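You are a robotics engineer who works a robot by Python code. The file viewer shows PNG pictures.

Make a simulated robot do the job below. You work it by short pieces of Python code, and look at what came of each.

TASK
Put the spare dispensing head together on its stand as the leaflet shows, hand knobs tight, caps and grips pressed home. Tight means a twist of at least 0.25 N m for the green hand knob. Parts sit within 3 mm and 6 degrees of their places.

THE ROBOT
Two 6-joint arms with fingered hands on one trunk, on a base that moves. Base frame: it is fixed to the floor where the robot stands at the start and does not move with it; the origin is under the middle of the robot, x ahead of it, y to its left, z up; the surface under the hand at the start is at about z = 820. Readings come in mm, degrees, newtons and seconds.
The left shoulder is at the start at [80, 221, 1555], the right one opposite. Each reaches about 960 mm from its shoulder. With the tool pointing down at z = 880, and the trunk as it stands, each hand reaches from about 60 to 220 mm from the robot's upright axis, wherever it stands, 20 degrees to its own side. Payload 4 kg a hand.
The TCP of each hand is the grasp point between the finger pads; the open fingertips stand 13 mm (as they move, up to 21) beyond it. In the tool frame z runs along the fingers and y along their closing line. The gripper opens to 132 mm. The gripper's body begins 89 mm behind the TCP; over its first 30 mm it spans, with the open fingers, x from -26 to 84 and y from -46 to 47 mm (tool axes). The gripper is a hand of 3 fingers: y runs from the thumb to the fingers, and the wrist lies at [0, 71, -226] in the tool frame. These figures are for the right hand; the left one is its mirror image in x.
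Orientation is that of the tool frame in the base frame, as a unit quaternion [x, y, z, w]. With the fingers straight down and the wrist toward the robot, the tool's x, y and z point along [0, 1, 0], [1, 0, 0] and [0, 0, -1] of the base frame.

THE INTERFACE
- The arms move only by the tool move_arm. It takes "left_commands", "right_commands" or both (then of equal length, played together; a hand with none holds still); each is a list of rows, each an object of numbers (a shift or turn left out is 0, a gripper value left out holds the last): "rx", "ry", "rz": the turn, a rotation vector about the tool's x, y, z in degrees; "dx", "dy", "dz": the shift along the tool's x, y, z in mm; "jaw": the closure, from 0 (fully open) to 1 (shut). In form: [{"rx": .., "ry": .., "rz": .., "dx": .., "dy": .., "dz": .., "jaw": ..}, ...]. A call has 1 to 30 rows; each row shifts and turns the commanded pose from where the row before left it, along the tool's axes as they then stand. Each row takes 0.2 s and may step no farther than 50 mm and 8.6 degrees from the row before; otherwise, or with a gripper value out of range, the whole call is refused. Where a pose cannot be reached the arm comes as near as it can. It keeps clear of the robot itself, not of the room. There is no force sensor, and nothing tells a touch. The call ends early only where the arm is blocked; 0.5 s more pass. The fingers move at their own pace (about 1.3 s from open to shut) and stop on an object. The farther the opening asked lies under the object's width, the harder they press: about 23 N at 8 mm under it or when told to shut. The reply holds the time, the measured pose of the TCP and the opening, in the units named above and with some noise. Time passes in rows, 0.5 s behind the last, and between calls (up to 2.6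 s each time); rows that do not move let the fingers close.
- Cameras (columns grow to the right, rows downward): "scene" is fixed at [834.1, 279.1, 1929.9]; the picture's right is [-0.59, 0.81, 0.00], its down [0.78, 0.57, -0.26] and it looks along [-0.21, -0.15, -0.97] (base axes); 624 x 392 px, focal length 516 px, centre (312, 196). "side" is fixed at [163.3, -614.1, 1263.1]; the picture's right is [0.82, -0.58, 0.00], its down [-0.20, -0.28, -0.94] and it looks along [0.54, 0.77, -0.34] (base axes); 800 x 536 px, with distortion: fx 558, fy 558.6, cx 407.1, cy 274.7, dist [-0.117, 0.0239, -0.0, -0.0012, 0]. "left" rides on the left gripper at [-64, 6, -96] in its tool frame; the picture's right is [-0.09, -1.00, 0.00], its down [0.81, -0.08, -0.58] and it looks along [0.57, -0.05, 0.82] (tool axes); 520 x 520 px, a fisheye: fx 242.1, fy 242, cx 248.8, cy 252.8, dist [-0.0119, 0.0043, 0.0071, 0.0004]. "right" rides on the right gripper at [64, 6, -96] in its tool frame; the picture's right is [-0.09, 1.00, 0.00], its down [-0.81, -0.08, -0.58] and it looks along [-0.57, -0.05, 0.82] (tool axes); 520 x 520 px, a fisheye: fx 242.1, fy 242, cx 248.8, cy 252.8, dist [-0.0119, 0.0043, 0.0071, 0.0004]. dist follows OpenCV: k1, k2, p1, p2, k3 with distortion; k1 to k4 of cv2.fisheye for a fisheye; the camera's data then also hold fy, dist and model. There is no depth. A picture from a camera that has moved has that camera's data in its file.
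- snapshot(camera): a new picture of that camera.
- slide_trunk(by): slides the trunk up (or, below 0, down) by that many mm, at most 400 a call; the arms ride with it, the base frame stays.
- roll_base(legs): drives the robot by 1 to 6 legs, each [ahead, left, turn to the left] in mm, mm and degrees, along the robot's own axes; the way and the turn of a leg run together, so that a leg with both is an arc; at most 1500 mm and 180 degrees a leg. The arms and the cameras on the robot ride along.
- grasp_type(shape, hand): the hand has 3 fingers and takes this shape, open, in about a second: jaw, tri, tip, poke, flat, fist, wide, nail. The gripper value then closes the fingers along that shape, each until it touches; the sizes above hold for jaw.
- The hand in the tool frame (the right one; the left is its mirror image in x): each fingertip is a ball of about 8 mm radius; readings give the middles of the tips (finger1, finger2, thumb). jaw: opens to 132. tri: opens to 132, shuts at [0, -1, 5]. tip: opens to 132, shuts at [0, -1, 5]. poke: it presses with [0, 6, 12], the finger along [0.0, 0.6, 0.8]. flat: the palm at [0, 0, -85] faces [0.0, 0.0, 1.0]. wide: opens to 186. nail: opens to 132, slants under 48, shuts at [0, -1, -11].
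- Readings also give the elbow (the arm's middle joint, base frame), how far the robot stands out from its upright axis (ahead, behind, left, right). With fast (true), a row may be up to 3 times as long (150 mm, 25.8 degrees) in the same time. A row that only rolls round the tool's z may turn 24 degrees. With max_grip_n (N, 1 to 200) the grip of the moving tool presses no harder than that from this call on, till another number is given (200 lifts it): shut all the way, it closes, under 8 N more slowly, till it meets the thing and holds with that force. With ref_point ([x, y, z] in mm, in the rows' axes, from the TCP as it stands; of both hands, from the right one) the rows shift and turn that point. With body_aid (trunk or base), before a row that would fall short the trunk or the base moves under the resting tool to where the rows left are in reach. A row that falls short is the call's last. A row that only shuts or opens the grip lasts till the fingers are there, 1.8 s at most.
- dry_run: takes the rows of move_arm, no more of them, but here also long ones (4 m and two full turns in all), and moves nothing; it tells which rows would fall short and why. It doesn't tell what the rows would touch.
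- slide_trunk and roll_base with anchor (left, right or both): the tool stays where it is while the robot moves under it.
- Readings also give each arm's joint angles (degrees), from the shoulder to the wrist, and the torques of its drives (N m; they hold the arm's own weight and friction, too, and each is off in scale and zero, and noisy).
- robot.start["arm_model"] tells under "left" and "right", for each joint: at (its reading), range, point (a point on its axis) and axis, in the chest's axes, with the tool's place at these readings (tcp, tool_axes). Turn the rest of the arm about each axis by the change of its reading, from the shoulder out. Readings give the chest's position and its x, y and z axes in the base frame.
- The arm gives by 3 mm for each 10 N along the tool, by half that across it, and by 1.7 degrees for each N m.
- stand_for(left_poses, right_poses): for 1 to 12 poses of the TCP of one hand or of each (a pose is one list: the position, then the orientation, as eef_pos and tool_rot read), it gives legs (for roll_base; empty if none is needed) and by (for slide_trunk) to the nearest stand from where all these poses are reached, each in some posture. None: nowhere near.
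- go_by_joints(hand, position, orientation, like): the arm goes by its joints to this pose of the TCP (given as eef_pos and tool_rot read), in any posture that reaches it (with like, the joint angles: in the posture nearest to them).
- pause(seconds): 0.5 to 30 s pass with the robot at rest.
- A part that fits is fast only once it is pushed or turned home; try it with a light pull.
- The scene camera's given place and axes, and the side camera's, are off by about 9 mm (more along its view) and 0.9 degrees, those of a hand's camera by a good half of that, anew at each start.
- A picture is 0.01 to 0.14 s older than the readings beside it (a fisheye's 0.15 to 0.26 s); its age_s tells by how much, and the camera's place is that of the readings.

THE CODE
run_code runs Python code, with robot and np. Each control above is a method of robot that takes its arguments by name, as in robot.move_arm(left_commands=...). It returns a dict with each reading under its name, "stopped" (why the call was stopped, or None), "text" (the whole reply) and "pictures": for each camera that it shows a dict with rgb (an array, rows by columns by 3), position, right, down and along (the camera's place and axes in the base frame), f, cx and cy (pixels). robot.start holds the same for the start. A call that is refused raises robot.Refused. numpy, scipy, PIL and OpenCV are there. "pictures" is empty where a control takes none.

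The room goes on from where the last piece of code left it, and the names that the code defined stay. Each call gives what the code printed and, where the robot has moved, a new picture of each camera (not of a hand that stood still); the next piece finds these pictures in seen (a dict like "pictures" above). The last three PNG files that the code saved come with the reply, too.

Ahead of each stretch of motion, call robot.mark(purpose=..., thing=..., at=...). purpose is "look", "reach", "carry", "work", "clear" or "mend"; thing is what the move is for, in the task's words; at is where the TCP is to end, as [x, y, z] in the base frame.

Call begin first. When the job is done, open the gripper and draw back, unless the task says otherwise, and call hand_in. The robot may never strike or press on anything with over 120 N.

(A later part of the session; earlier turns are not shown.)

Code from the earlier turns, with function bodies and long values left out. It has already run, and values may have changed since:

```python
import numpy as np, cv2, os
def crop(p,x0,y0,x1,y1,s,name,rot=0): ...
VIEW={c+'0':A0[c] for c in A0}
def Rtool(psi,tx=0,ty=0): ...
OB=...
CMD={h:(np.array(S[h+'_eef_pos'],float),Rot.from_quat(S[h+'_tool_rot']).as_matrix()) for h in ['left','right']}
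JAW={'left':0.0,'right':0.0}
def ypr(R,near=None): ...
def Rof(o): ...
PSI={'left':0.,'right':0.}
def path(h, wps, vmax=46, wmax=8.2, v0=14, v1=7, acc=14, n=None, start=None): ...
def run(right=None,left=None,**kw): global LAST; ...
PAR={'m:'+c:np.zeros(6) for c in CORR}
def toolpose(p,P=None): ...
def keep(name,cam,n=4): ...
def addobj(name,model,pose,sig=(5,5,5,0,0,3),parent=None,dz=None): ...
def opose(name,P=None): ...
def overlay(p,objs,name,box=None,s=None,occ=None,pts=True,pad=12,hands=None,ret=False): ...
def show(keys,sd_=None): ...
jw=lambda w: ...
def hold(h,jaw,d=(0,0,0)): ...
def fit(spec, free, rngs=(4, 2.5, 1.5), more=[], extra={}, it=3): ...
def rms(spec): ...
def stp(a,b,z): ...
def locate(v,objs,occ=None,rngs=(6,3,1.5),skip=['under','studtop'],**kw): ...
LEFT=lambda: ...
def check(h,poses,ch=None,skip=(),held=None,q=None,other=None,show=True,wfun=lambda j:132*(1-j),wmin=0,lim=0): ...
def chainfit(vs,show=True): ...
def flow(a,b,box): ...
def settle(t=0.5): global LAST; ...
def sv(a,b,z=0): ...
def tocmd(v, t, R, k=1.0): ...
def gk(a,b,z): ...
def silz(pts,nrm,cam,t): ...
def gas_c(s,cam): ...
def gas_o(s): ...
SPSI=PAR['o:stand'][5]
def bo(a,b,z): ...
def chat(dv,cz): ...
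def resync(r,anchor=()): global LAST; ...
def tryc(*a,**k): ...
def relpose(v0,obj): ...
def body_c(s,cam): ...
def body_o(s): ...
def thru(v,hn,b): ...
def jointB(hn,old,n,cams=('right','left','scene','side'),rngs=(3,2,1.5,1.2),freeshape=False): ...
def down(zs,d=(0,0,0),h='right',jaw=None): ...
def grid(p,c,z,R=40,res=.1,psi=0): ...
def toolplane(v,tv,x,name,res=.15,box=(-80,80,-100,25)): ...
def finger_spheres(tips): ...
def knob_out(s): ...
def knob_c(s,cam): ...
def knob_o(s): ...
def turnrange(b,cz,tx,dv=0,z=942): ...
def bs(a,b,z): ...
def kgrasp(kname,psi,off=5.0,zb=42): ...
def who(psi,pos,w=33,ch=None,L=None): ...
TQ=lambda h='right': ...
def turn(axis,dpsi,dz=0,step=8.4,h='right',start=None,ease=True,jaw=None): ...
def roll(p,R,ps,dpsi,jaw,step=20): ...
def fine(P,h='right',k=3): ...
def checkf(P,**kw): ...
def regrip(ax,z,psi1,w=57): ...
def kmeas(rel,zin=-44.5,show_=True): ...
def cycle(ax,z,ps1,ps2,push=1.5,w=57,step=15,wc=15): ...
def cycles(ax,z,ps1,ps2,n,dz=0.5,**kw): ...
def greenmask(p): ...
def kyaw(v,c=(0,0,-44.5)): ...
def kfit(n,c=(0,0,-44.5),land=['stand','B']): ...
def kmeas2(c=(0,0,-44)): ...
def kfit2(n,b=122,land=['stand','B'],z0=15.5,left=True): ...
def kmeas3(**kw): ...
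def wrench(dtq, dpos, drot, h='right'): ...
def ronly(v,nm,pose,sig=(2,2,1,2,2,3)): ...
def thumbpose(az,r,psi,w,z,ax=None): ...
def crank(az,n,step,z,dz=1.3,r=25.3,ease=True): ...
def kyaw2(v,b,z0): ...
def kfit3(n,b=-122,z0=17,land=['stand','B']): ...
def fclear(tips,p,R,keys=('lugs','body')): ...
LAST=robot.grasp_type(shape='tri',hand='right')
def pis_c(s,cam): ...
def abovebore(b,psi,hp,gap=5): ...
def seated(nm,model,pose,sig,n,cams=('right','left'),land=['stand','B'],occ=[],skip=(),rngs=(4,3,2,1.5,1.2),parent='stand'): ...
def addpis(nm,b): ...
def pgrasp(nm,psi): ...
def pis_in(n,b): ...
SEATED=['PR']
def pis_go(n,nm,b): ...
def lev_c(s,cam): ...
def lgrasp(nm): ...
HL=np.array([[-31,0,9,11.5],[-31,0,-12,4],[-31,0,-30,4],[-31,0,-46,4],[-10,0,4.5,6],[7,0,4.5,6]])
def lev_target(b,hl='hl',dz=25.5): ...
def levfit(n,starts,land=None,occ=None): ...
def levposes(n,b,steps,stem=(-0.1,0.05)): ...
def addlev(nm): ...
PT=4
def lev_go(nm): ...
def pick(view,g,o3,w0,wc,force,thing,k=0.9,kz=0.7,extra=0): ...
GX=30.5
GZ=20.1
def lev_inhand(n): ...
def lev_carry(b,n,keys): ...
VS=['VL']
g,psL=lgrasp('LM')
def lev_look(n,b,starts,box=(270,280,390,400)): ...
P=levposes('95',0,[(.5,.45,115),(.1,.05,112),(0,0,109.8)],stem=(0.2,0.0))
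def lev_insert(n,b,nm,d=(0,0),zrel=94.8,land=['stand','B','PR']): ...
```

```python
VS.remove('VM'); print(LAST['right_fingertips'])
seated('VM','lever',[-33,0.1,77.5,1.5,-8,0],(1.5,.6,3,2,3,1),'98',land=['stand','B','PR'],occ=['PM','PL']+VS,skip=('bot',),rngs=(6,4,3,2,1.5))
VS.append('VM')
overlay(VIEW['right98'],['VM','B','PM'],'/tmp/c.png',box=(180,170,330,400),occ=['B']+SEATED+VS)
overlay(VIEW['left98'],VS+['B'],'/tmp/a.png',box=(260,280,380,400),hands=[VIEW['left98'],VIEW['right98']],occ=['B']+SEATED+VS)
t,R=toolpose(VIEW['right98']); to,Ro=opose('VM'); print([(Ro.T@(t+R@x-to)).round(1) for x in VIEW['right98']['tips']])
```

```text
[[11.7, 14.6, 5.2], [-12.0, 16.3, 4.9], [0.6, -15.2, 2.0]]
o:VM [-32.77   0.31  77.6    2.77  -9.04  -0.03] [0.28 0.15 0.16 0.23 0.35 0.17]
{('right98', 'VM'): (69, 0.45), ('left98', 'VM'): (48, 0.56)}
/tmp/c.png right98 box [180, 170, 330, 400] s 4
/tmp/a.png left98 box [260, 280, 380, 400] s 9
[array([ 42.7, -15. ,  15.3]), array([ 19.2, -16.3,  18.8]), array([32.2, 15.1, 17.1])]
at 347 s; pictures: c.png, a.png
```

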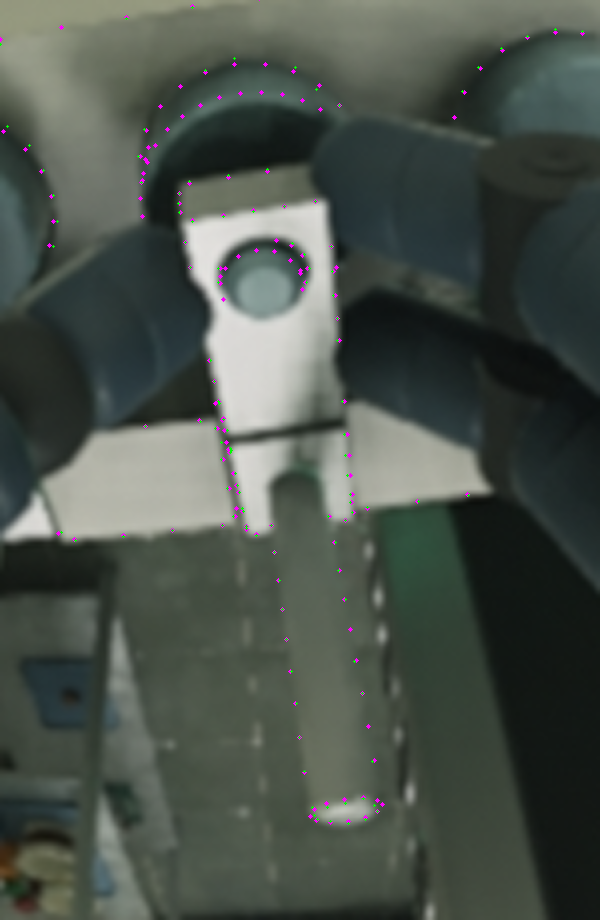

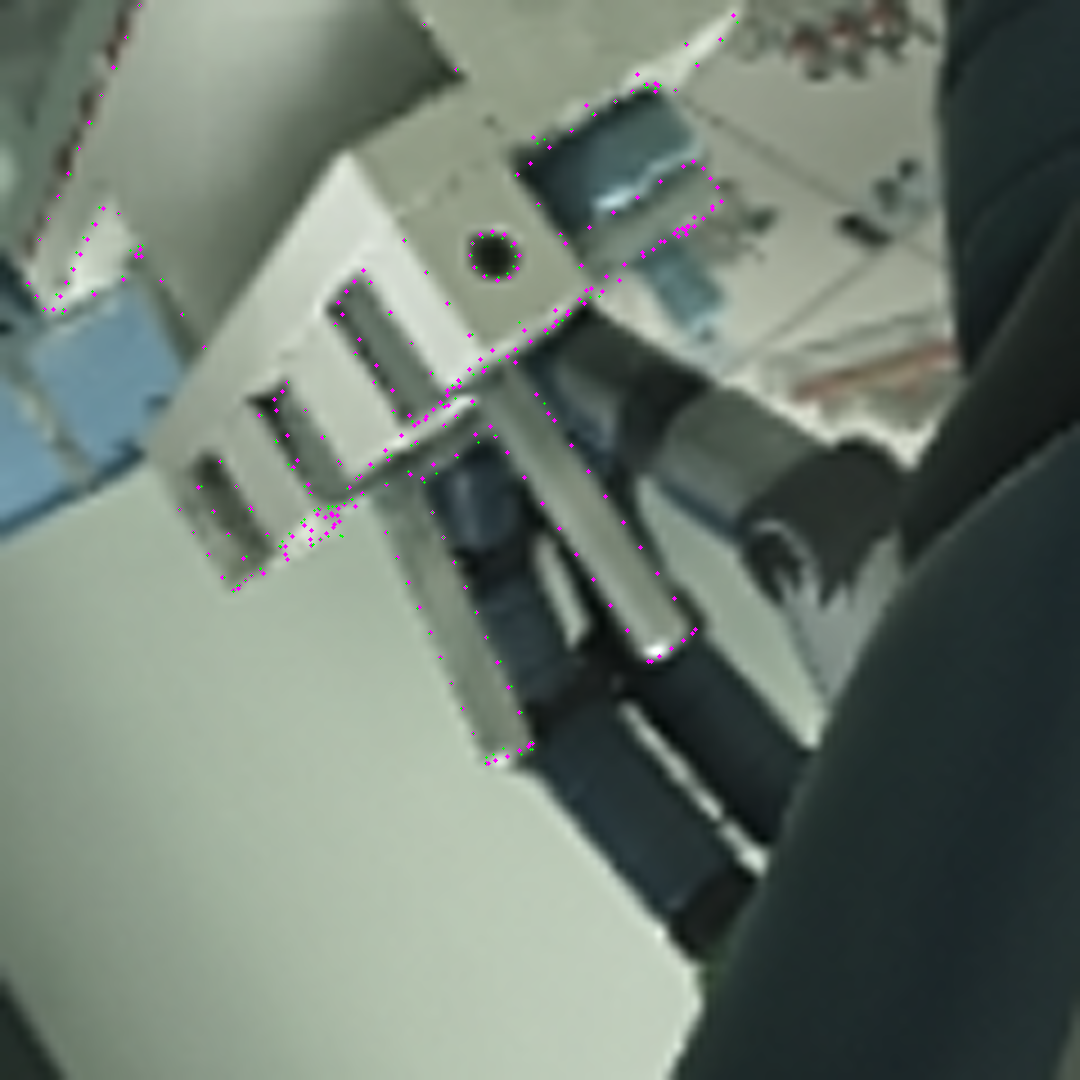

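```python
run(right=hold('right',jw(24))); print(LAST['right_fingertips'])
for cam in ('right','left'): keep(cam+'99',cam)
crop(VIEW['right99'],180,170,330,400,4,'/tmp/c.png'); crop(VIEW['left99'],260,280,380,400,9,'/tmp/a.png');
```

```text
right pos [540.3 423.6 977. ] ypr [-71.    -2.68   1.41] | off [ 0.5  -0.07 -2.35] rot [-0.29 -0.21  0.49] | w 25.1 q [-47.  18.  79.  27. -70. 130.] t 347.9 chest 1550.0
[[12.4, 20.1, 4.9], [-12.7, 19.2, 4.4], [-0.1, -20.5, 2.8]]
at 348 s; pictures: scene, right, side, c.png, a.png
```

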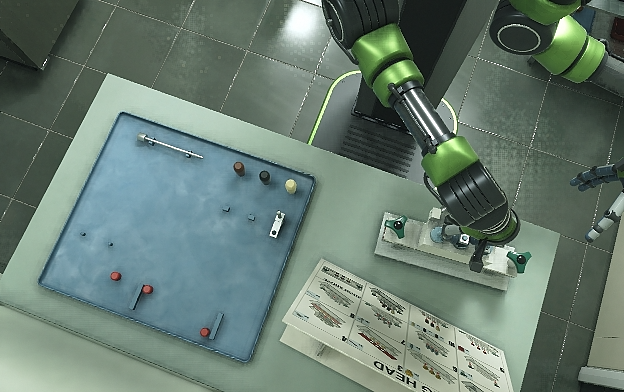

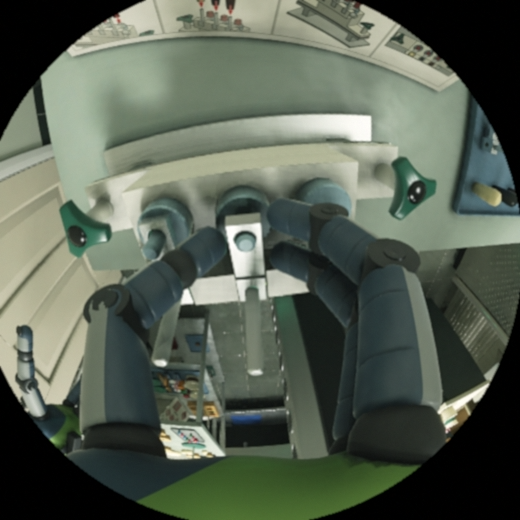

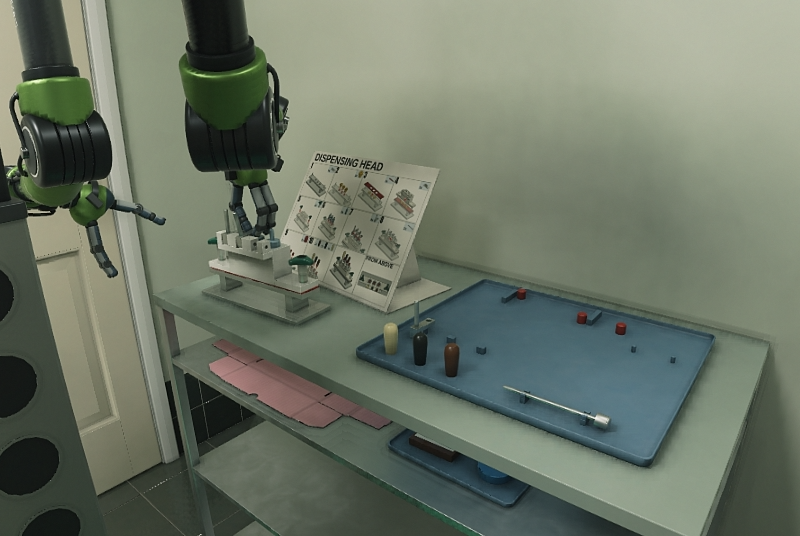

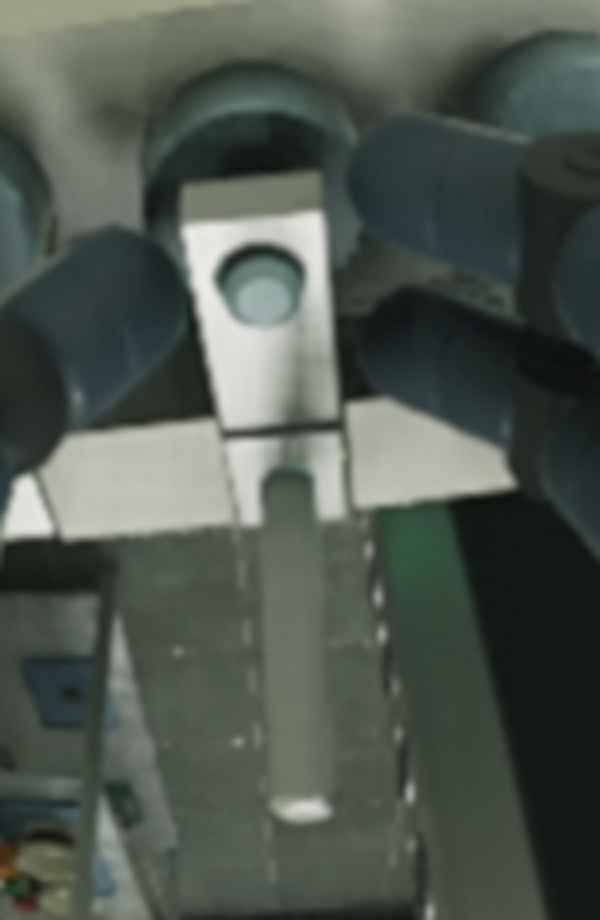

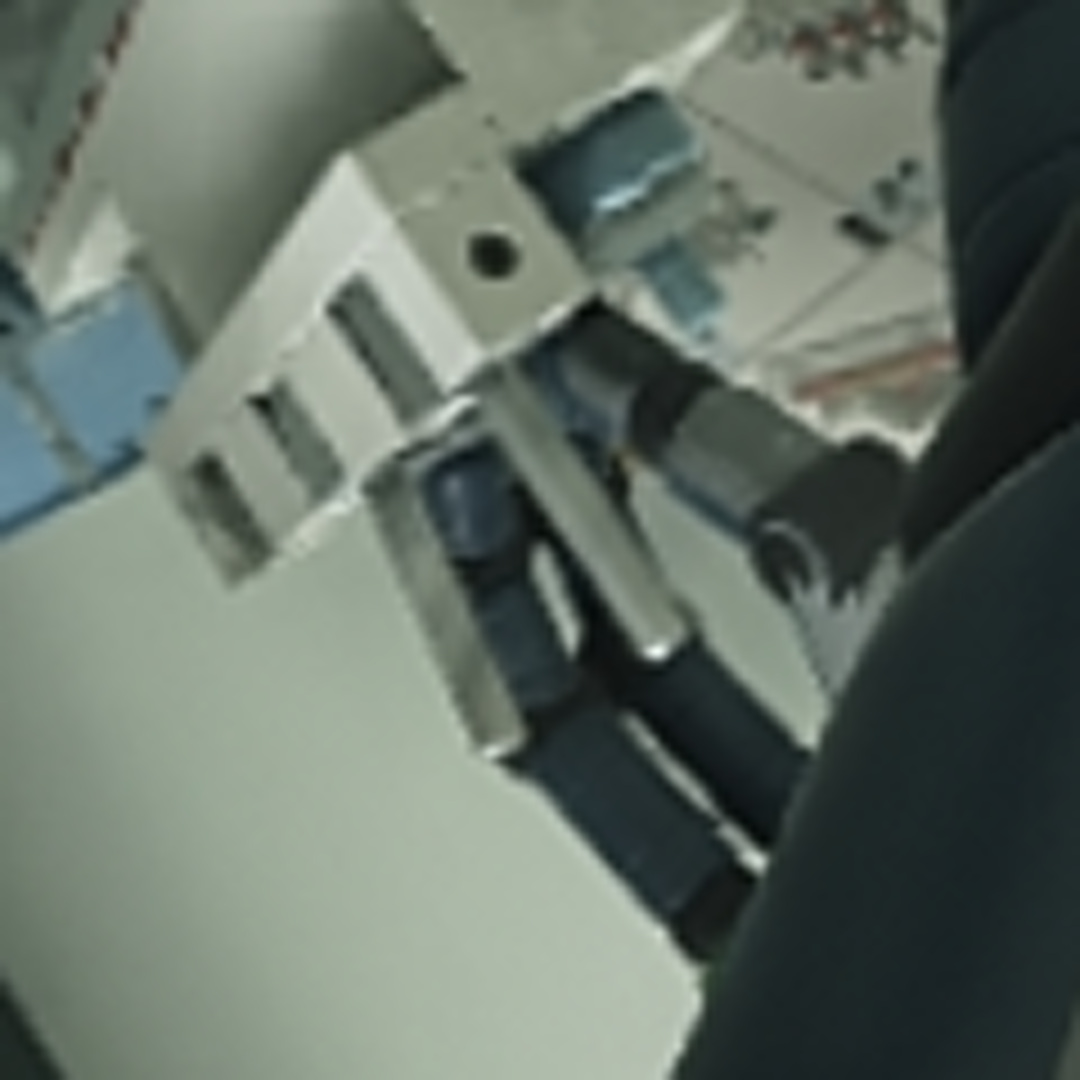

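```python
VS.remove('VM')
seated('VM','lever',[-32.5,0.3,77,0,-10,0],(1.5,.6,3,2,3,1),'99',land=['stand','B','PR'],occ=['PM','PL']+VS,skip=('bot',),rngs=(6,4,3,2,1.5)); VS.append('VM')
def lev_press(n,nm,b,up=14):
    v='right'+n; t,R=toolpose(VIEW[v]); p0,Rc=CMD['right']; off=t-p0
    Rn=Rtool(SPSI-90+ (PSI['right']-ypr(R,PSI['right'])[0])); ps=ypr(Rn,PSI['right'])[0]
    c=stp(-4.3,b+.1,0)-off; zs=874.82+73.8+19.5+7+4.3+0.7-off[2]
    top=np.r_[c[:2],p0[2]+up]; low=np.r_[c[:2],zs]
    P=[(p0+[0,0,up*.45],Rc,JAW['right'],PSI['right']),(p0*.5+top*.5+[0,0,up*.42],Rof((np.array(ypr(Rc,ps))+ypr(Rn,ps))/2),JAW['right'],ps),(top,Rn,JAW['right'],ps),(top,Rn,jw(8),ps)]
    P+=[(top+(low-top)*s,Rn,jw(8),ps) for s in (.2,.45,.68,.87,1)]
    print(top,low)
    robot.mark(purpose='mend',thing='lever',at=[float(x) for x in low])
    a=TQ(); run(right=P); print(TQ()-a,LAST['right_fingertips'])
lev_press('99','VM',0)
for cam in ('right','left'): keep(cam+'100',cam)
VS.remove('VM')
seated('VM','lever',[-34.8,0.1,73.8,0,0,0],(1.5,.6,3,1,3,1),'100',land=['stand','B','PR'],occ=['PM','PL']+VS,skip=('bot',)); VS.append('VM'); addlev('VM')
overlay(VIEW['right100'],['VM','B'],'/tmp/c.png',box=(180,170,330,400),occ=['B']+SEATED+VS)
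overlay(VIEW['left100'],VS+['B'],'/tmp/a.png',box=(260,280,380,400),hands=[VIEW['left100'],VIEW['right100']],occ=['B']+SEATED+VS)
```

```text
o:VM [-33.14  -0.17  76.    -1.96 -10.72  -0.87] [0.26 0.14 0.16 0.23 0.33 0.14]
{('right99', 'VM'): (90, 0.48), ('left99', 'VM'): (56, 0.69)}
[540.01 424.09 993.35] [540.01 424.09 981.61]
right pos [540.7 423.9 980.4] ypr [-70.66  -0.15   0.21] | off [ 0.69 -0.19 -1.21] rot [-0.07 -0.25  0.02] | w 7.9 q [-46.  18.  79.  30. -70. 128.] t 351.2 chest 1550.0
[ 0.7   0.03  0.46 -0.01  0.16  0.1  -0.05] [[11.6, 12.1, 5.0], [-11.6, 11.9, 4.8], [0.3, -13.5, 3.5]]
o:VM [-35.18   0.71  73.49  -0.12   0.73  -0.29] [0.23 0.14 0.2  0.21 0.35 0.21]
{('right100', 'VM'): (56, 0.53), ('left100', 'VM'): (48, 0.5)}
/tmp/c.png right100 box [180, 170, 330, 400] s 4
/tmp/a.png left100 box [260, 280, 380, 400] s 9
at 351 s; pictures: scene, right, side, c.png, a.png
```

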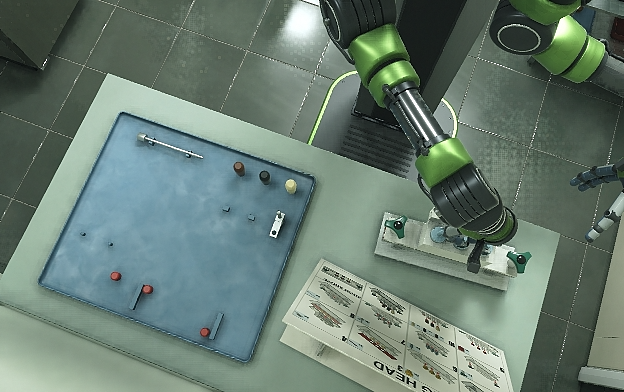

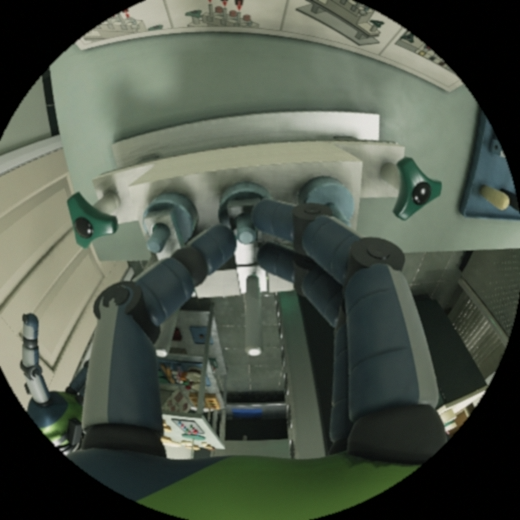

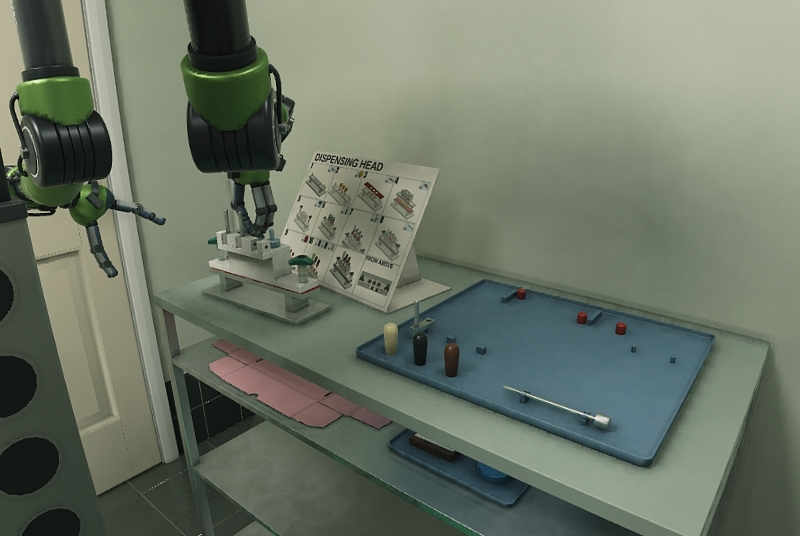

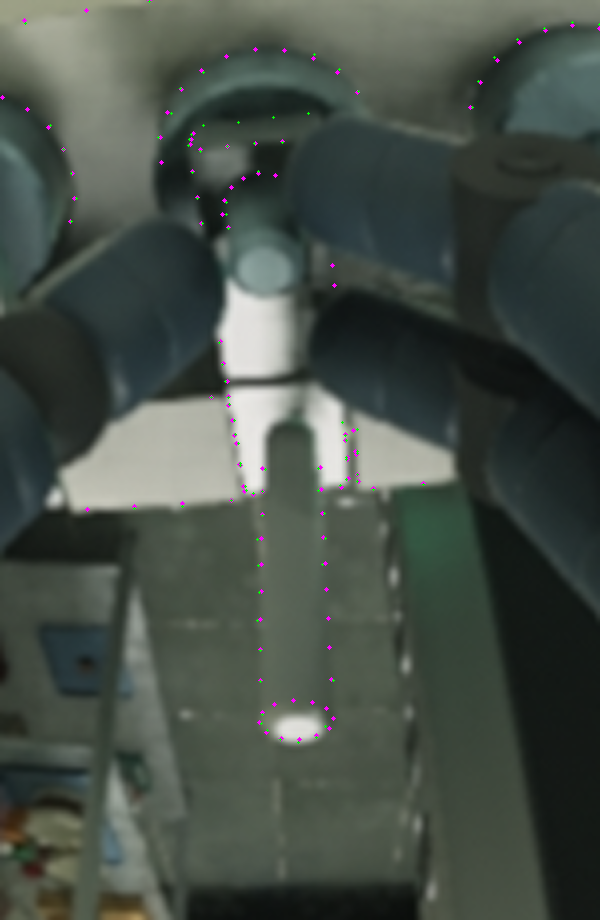

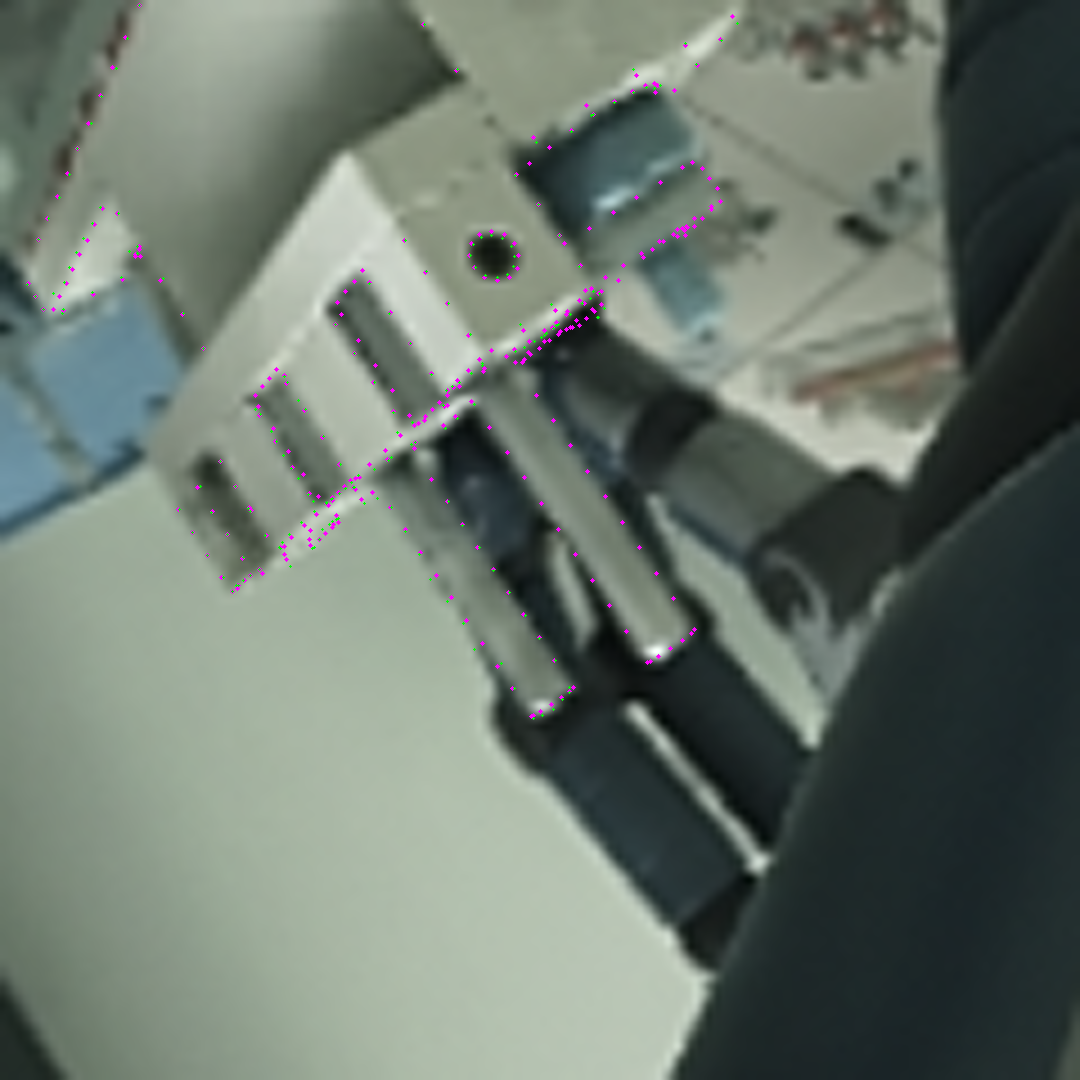

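```python
def lev_go(nm):
    g,psL=lgrasp(nm); p0=CMD['right'][0]; o=ypr(CMD['right'][1],PSI['right'])
    W=[(p0+[0,0,10],tuple(o),jw(16)),(p0+sv(3,-14,28),(o[0],o[1]*.7,o[2]*.7),jw(22)),(p0+sv(22,-95,40),(o[0],0,o[2]*.3),jw(28)),((680,185,965),(psL,0,PT*.6),jw(30)),(g+[-3,8,72],(psL,0,PT),jw(30)),(g+[0,0,40],(psL,0,PT),jw(30))]
    P=path('right',W,v0=6,v1=8)
    check('right',P,other=LEFT(),wmin=12)
    robot.mark(purpose='reach',thing='lever',at=[float(x) for x in g])
    run(right=P); settle(); return g,psL
GX=30.8
g,psL=lev_go('LL')
keep('right101','right')
sp=locate('right101',['LL'],['LL'],rngs=(5,3,2,1.5),skip=('armb',))
overlay(VIEW['right101'],['LL'],'/tmp/b.png',pad=30)
```

```text
right 13 rows; ik err 0.0 margin (27.2, 'row', 9, 'J', 4) dq 6 qend [  0.   8.  76.  40. -83.  83.] [('PMs', (5.6, 0)), ('VMp', (12.2, 0)), ('lugs', (12.3, 0)), ('VM', (12.6, 0)), ('PRs', (14.2, 0))]
right pos [728.3 106.7 884.4] ypr [-73.55   0.01   3.94] | off [ 2.68  2.07 -0.6 ] rot [-0.01  0.06  0.24] | w 28.7 q [  0.   7.  77.  40. -83.  83.] t 354.8 chest 1548.3
right101 tool [727.46 105.54 884.07] [-73.54  -0.03   3.99] -cmd [ 1.84  0.92 -0.93] [-0.04  0.    0.25] adj [ 0.12 -1.05  0.36 -0.02 -0.03 -0.06] sd [0.18 0.09 0.29]
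{('right101', 'LL'): (84, 0.32)}
/tmp/b.png right101 box [202, 161, 295, 348] s 5
at 355 s; pictures: scene, right, side, b.png
```

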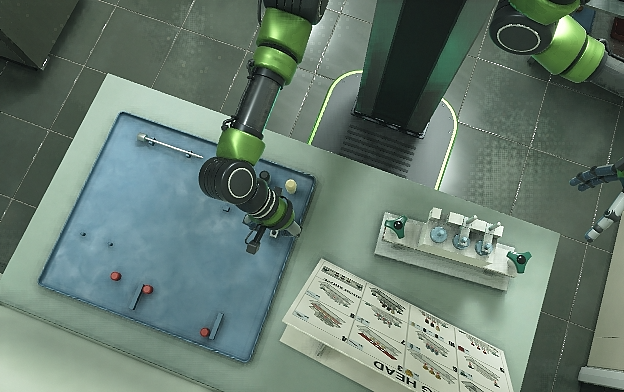

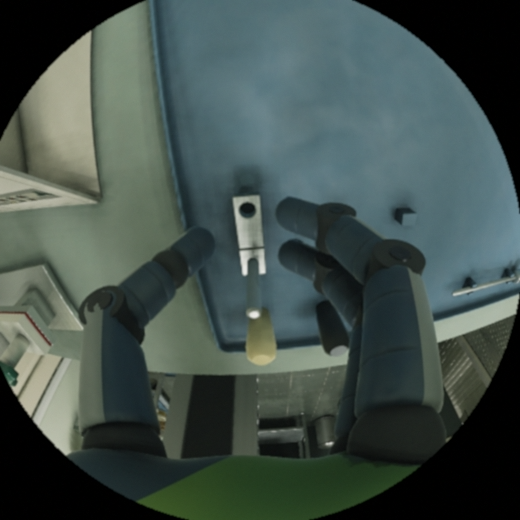

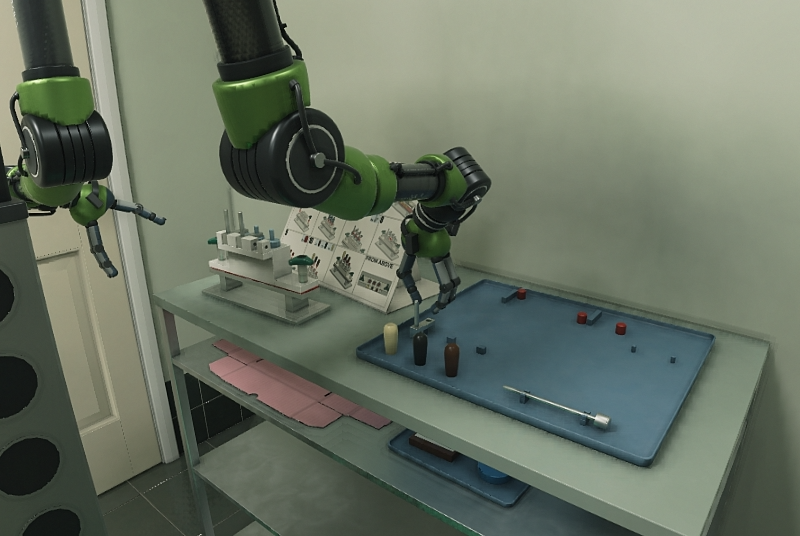

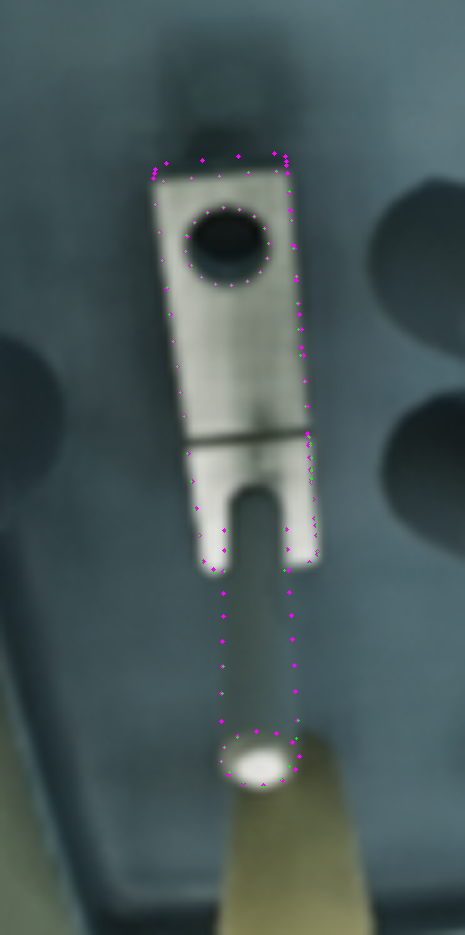

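```python
pick('right101',g,(psL,0,PT),27,3,20,'lever',extra=1)
lev_inhand('102')
assert 9<LAST['right_width']<17 and abs(PAR['o:hl'][5]-90)<5
lev_carry(-44,'103',['levL','lpL'])
```

```text
right pos [726.4 105.7 844.2] ypr [-73.55   0.01   3.94] | off [ 2.43  1.9  -1.45] rot [-0.04  0.06  0.49] | w 13.8 q [  0.   9.  68.  41. -78.  78.] t 358.1 chest 1548.3
[[11.8, 14.1, 5.4], [-11.9, 14.2, 4.7], [-0.2, -13.5, 2.6]]
o:hl [  0.33 -30.68 -17.23   0.05   4.53  89.99] [0.12 0.64 0.53 0.24 1.25 0.19]
{('right102', 'hl'): (46, 0.71)}
right 13 rows; ik err 0.0 margin (19.1, 'row', 4, 'J', 4) dq 7 qend [-41.  14.  88.  32. -77. 127.] [('PRs', (8.0, 12)), ('lugs', (10.6, 12)), ('PMs', (20.6, 12)), ('VMp', (22.1, 12)), ('PR', (25.9, 12))]
right pos [557.2 381.3 998.9] ypr [-70.19  -0.3    0.41] | off [ 1.22  0.29 -2.59] rot [-0.15 -0.49 -0.03] | w 13.8 q [-42.  13.  88.  31. -77. 127.] t 362.0 chest 1550.0
[[11.8, 14.1, 5.4], [-11.9, 14.2, 4.7], [-0.2, -13.5, 2.6]]
3 0 0 153 [ -0.9 -32.6 -17.7   3.1   2.1  89.7]
-1 0 0 153 [ -0.9 -32.6 -17.7   3.1   2.   89.7]
-5 -1 1 91 [ -0.7 -29.4 -24.5   2.4  -6.9  90. ]
-10 -1 1 90 [ -0.6 -28.3 -25.3   2.2  -8.7  90.1]
o:hl103 [ -0.95 -32.58 -17.52   3.18   2.26  89.61] [0.11 0.21 0.16 0.16 0.32 0.16]
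{('right103', 'stand'): (49, 0.44), ('right103', 'B'): (100, 0.56), ('right103', 'PR'): (26, 0.62), ('right103', 'PM'): (37, 0.67), ('right103', 'hl103'): (73, 0.42), ('left103', 'stand'): (62, 0.42), ('left103', 'B'): (172, 0.46), ('left103', 'PR'): (13, 0.38), ('left103', 'PM'): (12, 0.57), ('left103', 'hl103'): (81, 0.4)}
right103 -cmd [ 1.2  -1.46 -2.05] [ 0.03 -0.45  0.01]
hl103 tilt [ 1.8  -3.07] yaw -0.30 {'origin': array([-36.01, -45.35, 106.85]), 'hole': array([  0.15, -46.18, 117.69]), 'blocktop': array([-35.34, -46.5 , 128.21])}
/tmp/c.png right103 box [180, 170, 330, 400] s 4
/tmp/a.png left103 box [270, 280, 390, 400] s 9
at 363 s; pictures: scene, right, side, c.png, a.png
```

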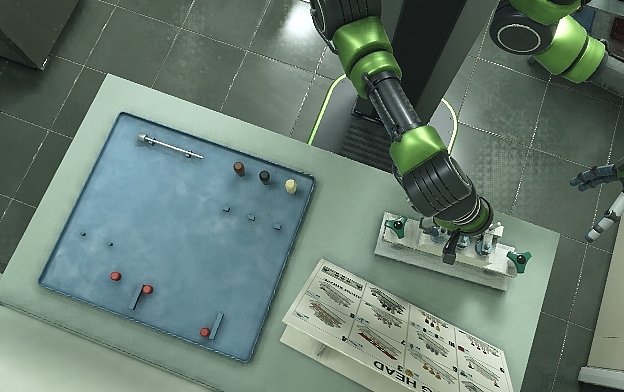

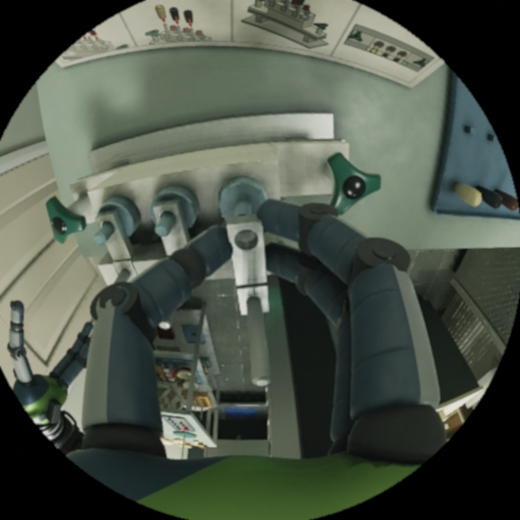

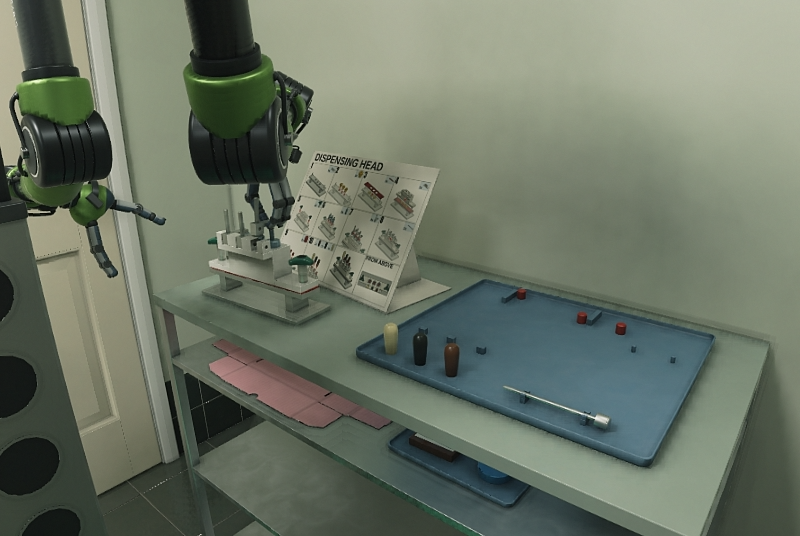

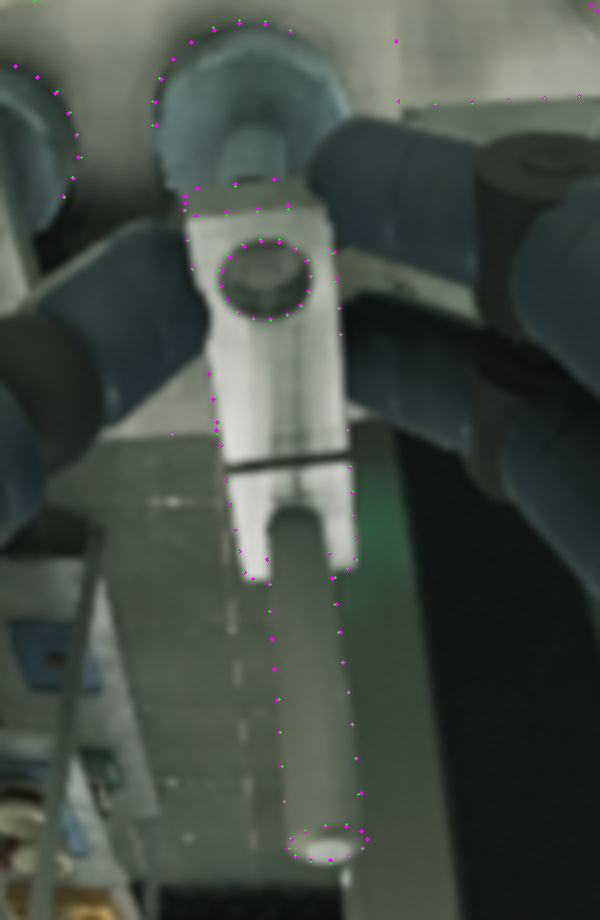

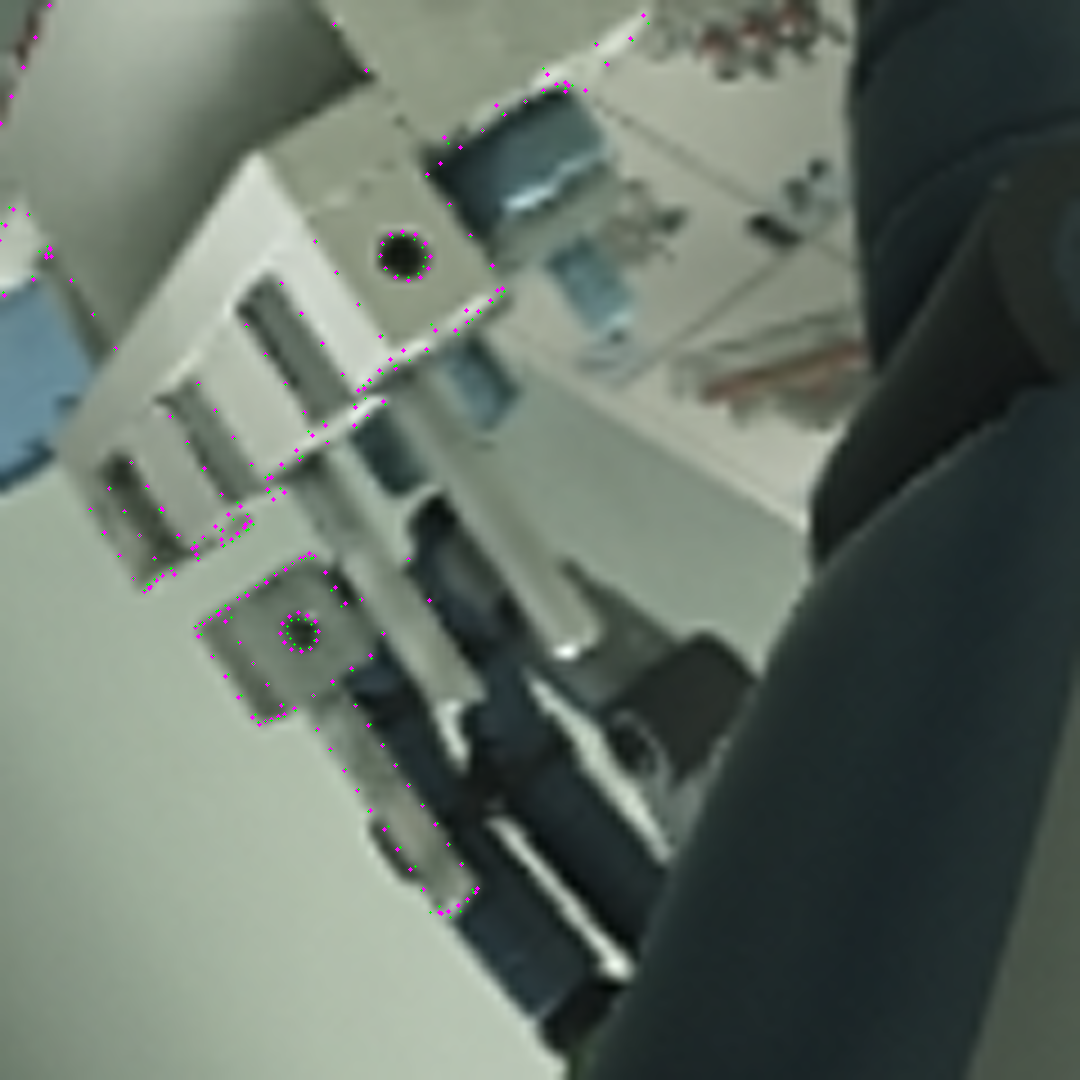

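```python
import inspect
P=levposes('103',-44,[(.5,.45,115),(.1,.05,112),(0,0,109.8)],stem=(0.2,0.0))
for p in P: print(p[0],ypr(p[1],-70))
robot.mark(purpose='carry',thing='lever',at=[float(x) for x in P[-1][0]])
run(right=P); lev_look('104',-44,[(2,0,2.5),(-2,0,2)])
```

```text
[555.49 382.29 998.74] [-69.99  -1.53   0.9 ]
[555.13 383.23 995.69] [-69.85  -2.76   1.62]
[555.06 383.36 993.47] [-69.81  -3.07   1.8 ]
right pos [554.9 382.9 990.5] ypr [-69.61  -3.27   1.97] | off [-0.16 -0.46 -2.97] rot [-0.12 -0.23  0.21] | w 13.7 q [-44.  14.  87.  28. -76. 127.] t 363.7 chest 1550.0
2 0 2.5 149 [ -0.9 -32.4 -17.5   3.1   2.2  89.7]
-2 0 2 148 [ -0.9 -32.4 -17.5   3.1   2.   89.7]
o:hl104 [ -0.9  -32.48 -17.33   3.16   2.41  89.65] [0.11 0.2  0.15 0.15 0.32 0.16]
{('right104', 'stand'): (48, 0.39), ('right104', 'B'): (99, 0.55), ('right104', 'PR'): (16, 0.73), ('right104', 'PM'): (29, 0.56), ('right104', 'hl104'): (74, 0.37), ('left104', 'stand'): (67, 0.47), ('left104', 'B'): (169, 0.5), ('left104', 'PR'): (5, 0.23), ('left104', 'PM'): (12, 0.64), ('left104', 'hl104'): (76, 0.4)}
right104 -cmd [ 0.79 -1.7  -1.52] [ 0.02 -0.21  0.23]
hl104 tilt [ 0.39 -0.04] yaw 0.23 {'origin': array([-35.94, -44.21,  98.65]), 'hole': array([ -0.06, -44.07, 110.41]), 'blocktop': array([-35.8 , -44.22, 120.05])}
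/tmp/c.png right104 box [180, 170, 330, 400] s 4
/tmp/a.png left104 box [270, 280, 390, 400] s 9
at 364 s; pictures: scene, right, side, c.png, a.png
```

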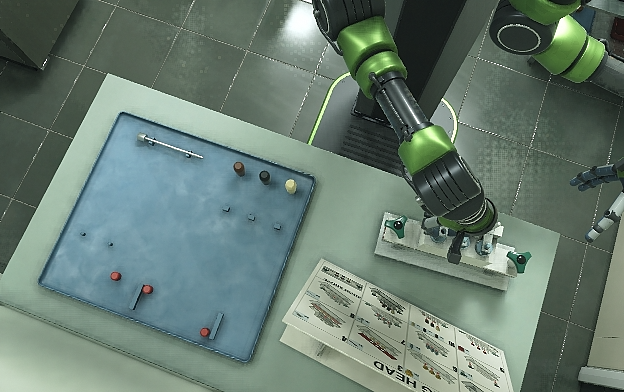

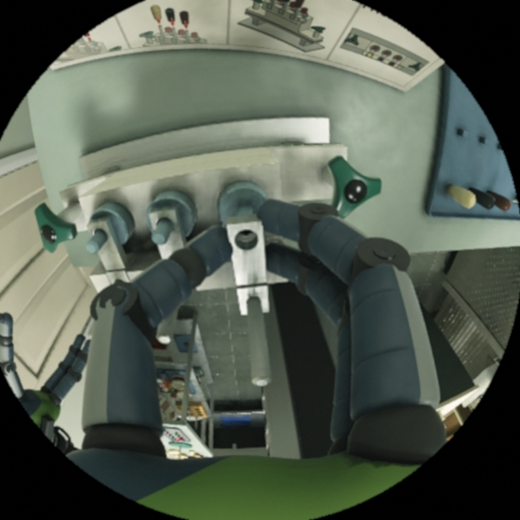

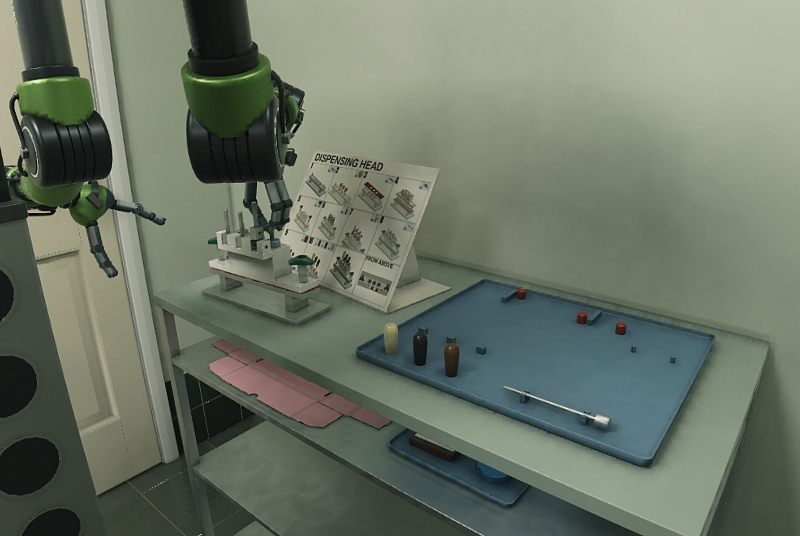

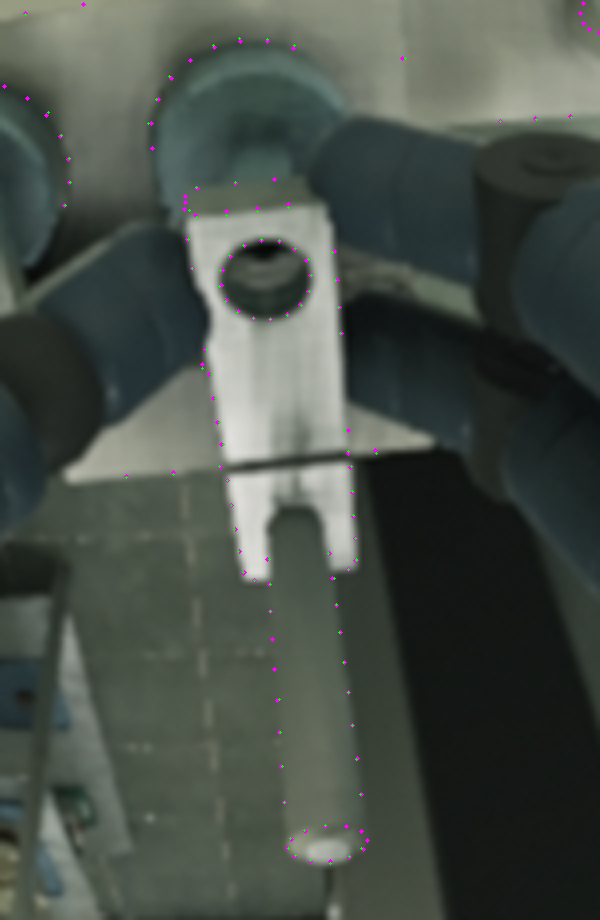

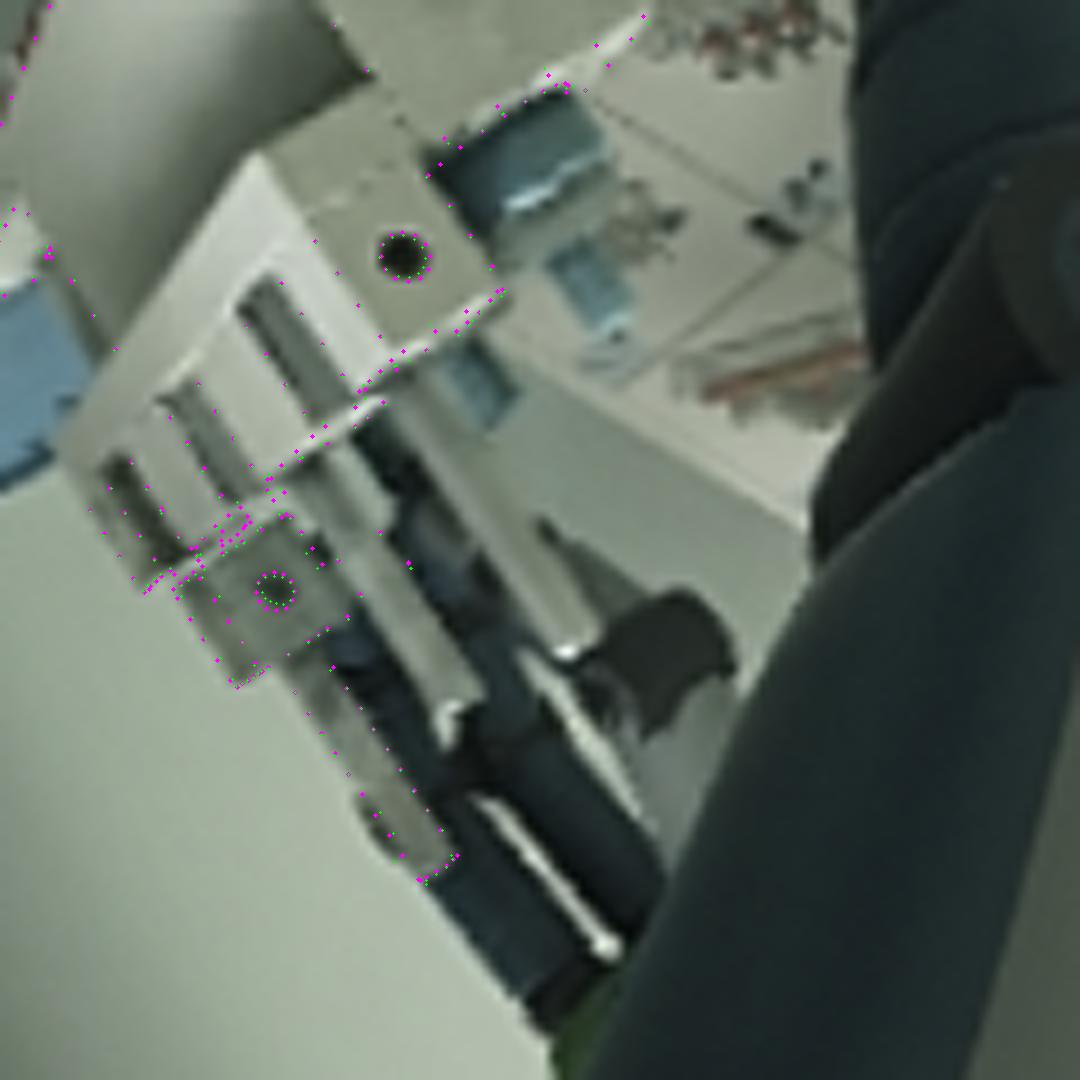

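```python
src=inspect.getsource(lev_insert).replace("land=['stand','B','PR']):","land=['stand','B','PR'],wo=20):").replace("hold('right',jw(20))","hold('right',jw(wo))")
exec(src)
lev_insert('104',-44,'VR',d=(0.15,0.1),zrel=92.0,wo=24)
```

```text
right pos [555.1 384.7 987.6] ypr [-69.61  -3.17   2.11] | off [-0.07  1.2   2.74] rot [ 0.01 -0.32  0.21] | w 12.8 q [-44.  14.  86.  28. -75. 127.] t 365.0 chest 1550.2
[ 0.08 -2.92 -0.45 -3.65  0.17 -0.01 -0.03] [[13.0, 10.8, 3.7], [-11.6, 10.6, 2.4], [-0.5, -13.5, 3.1]]
2.409630826539916 0 2 116 [  2.  -32.4 -16.2   1.6   3.4  95.3]
o:hl105 [  1.83 -32.43 -15.88   2.45   3.67  95.57] [0.14 0.28 0.24 0.34 0.41 0.18]
{('right105', 'stand'): (49, 0.33), ('right105', 'B'): (85, 0.52), ('right105', 'PR'): (9, 0.69), ('right105', 'hl105'): (45, 0.46), ('left105', 'stand'): (65, 0.4), ('left105', 'B'): (163, 0.44), ('left105', 'PR'): (3, 0.27), ('left105', 'hl105'): (73, 0.4)}
right105 -cmd [1.66 0.27 3.19] [-0.22 -0.1   0.39]
hl105 tilt [2.05 1.25] yaw 6.23 {'origin': array([-34.34, -45.34,  96.46]), 'hole': array([  1.66, -41.19, 107.09]), 'blocktop': array([-33.57, -44.87, 117.84])}
NOT IN
/tmp/c.png right105 box [180, 170, 330, 400] s 4
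at 365 s; pictures: scene, right, side, c.png
```

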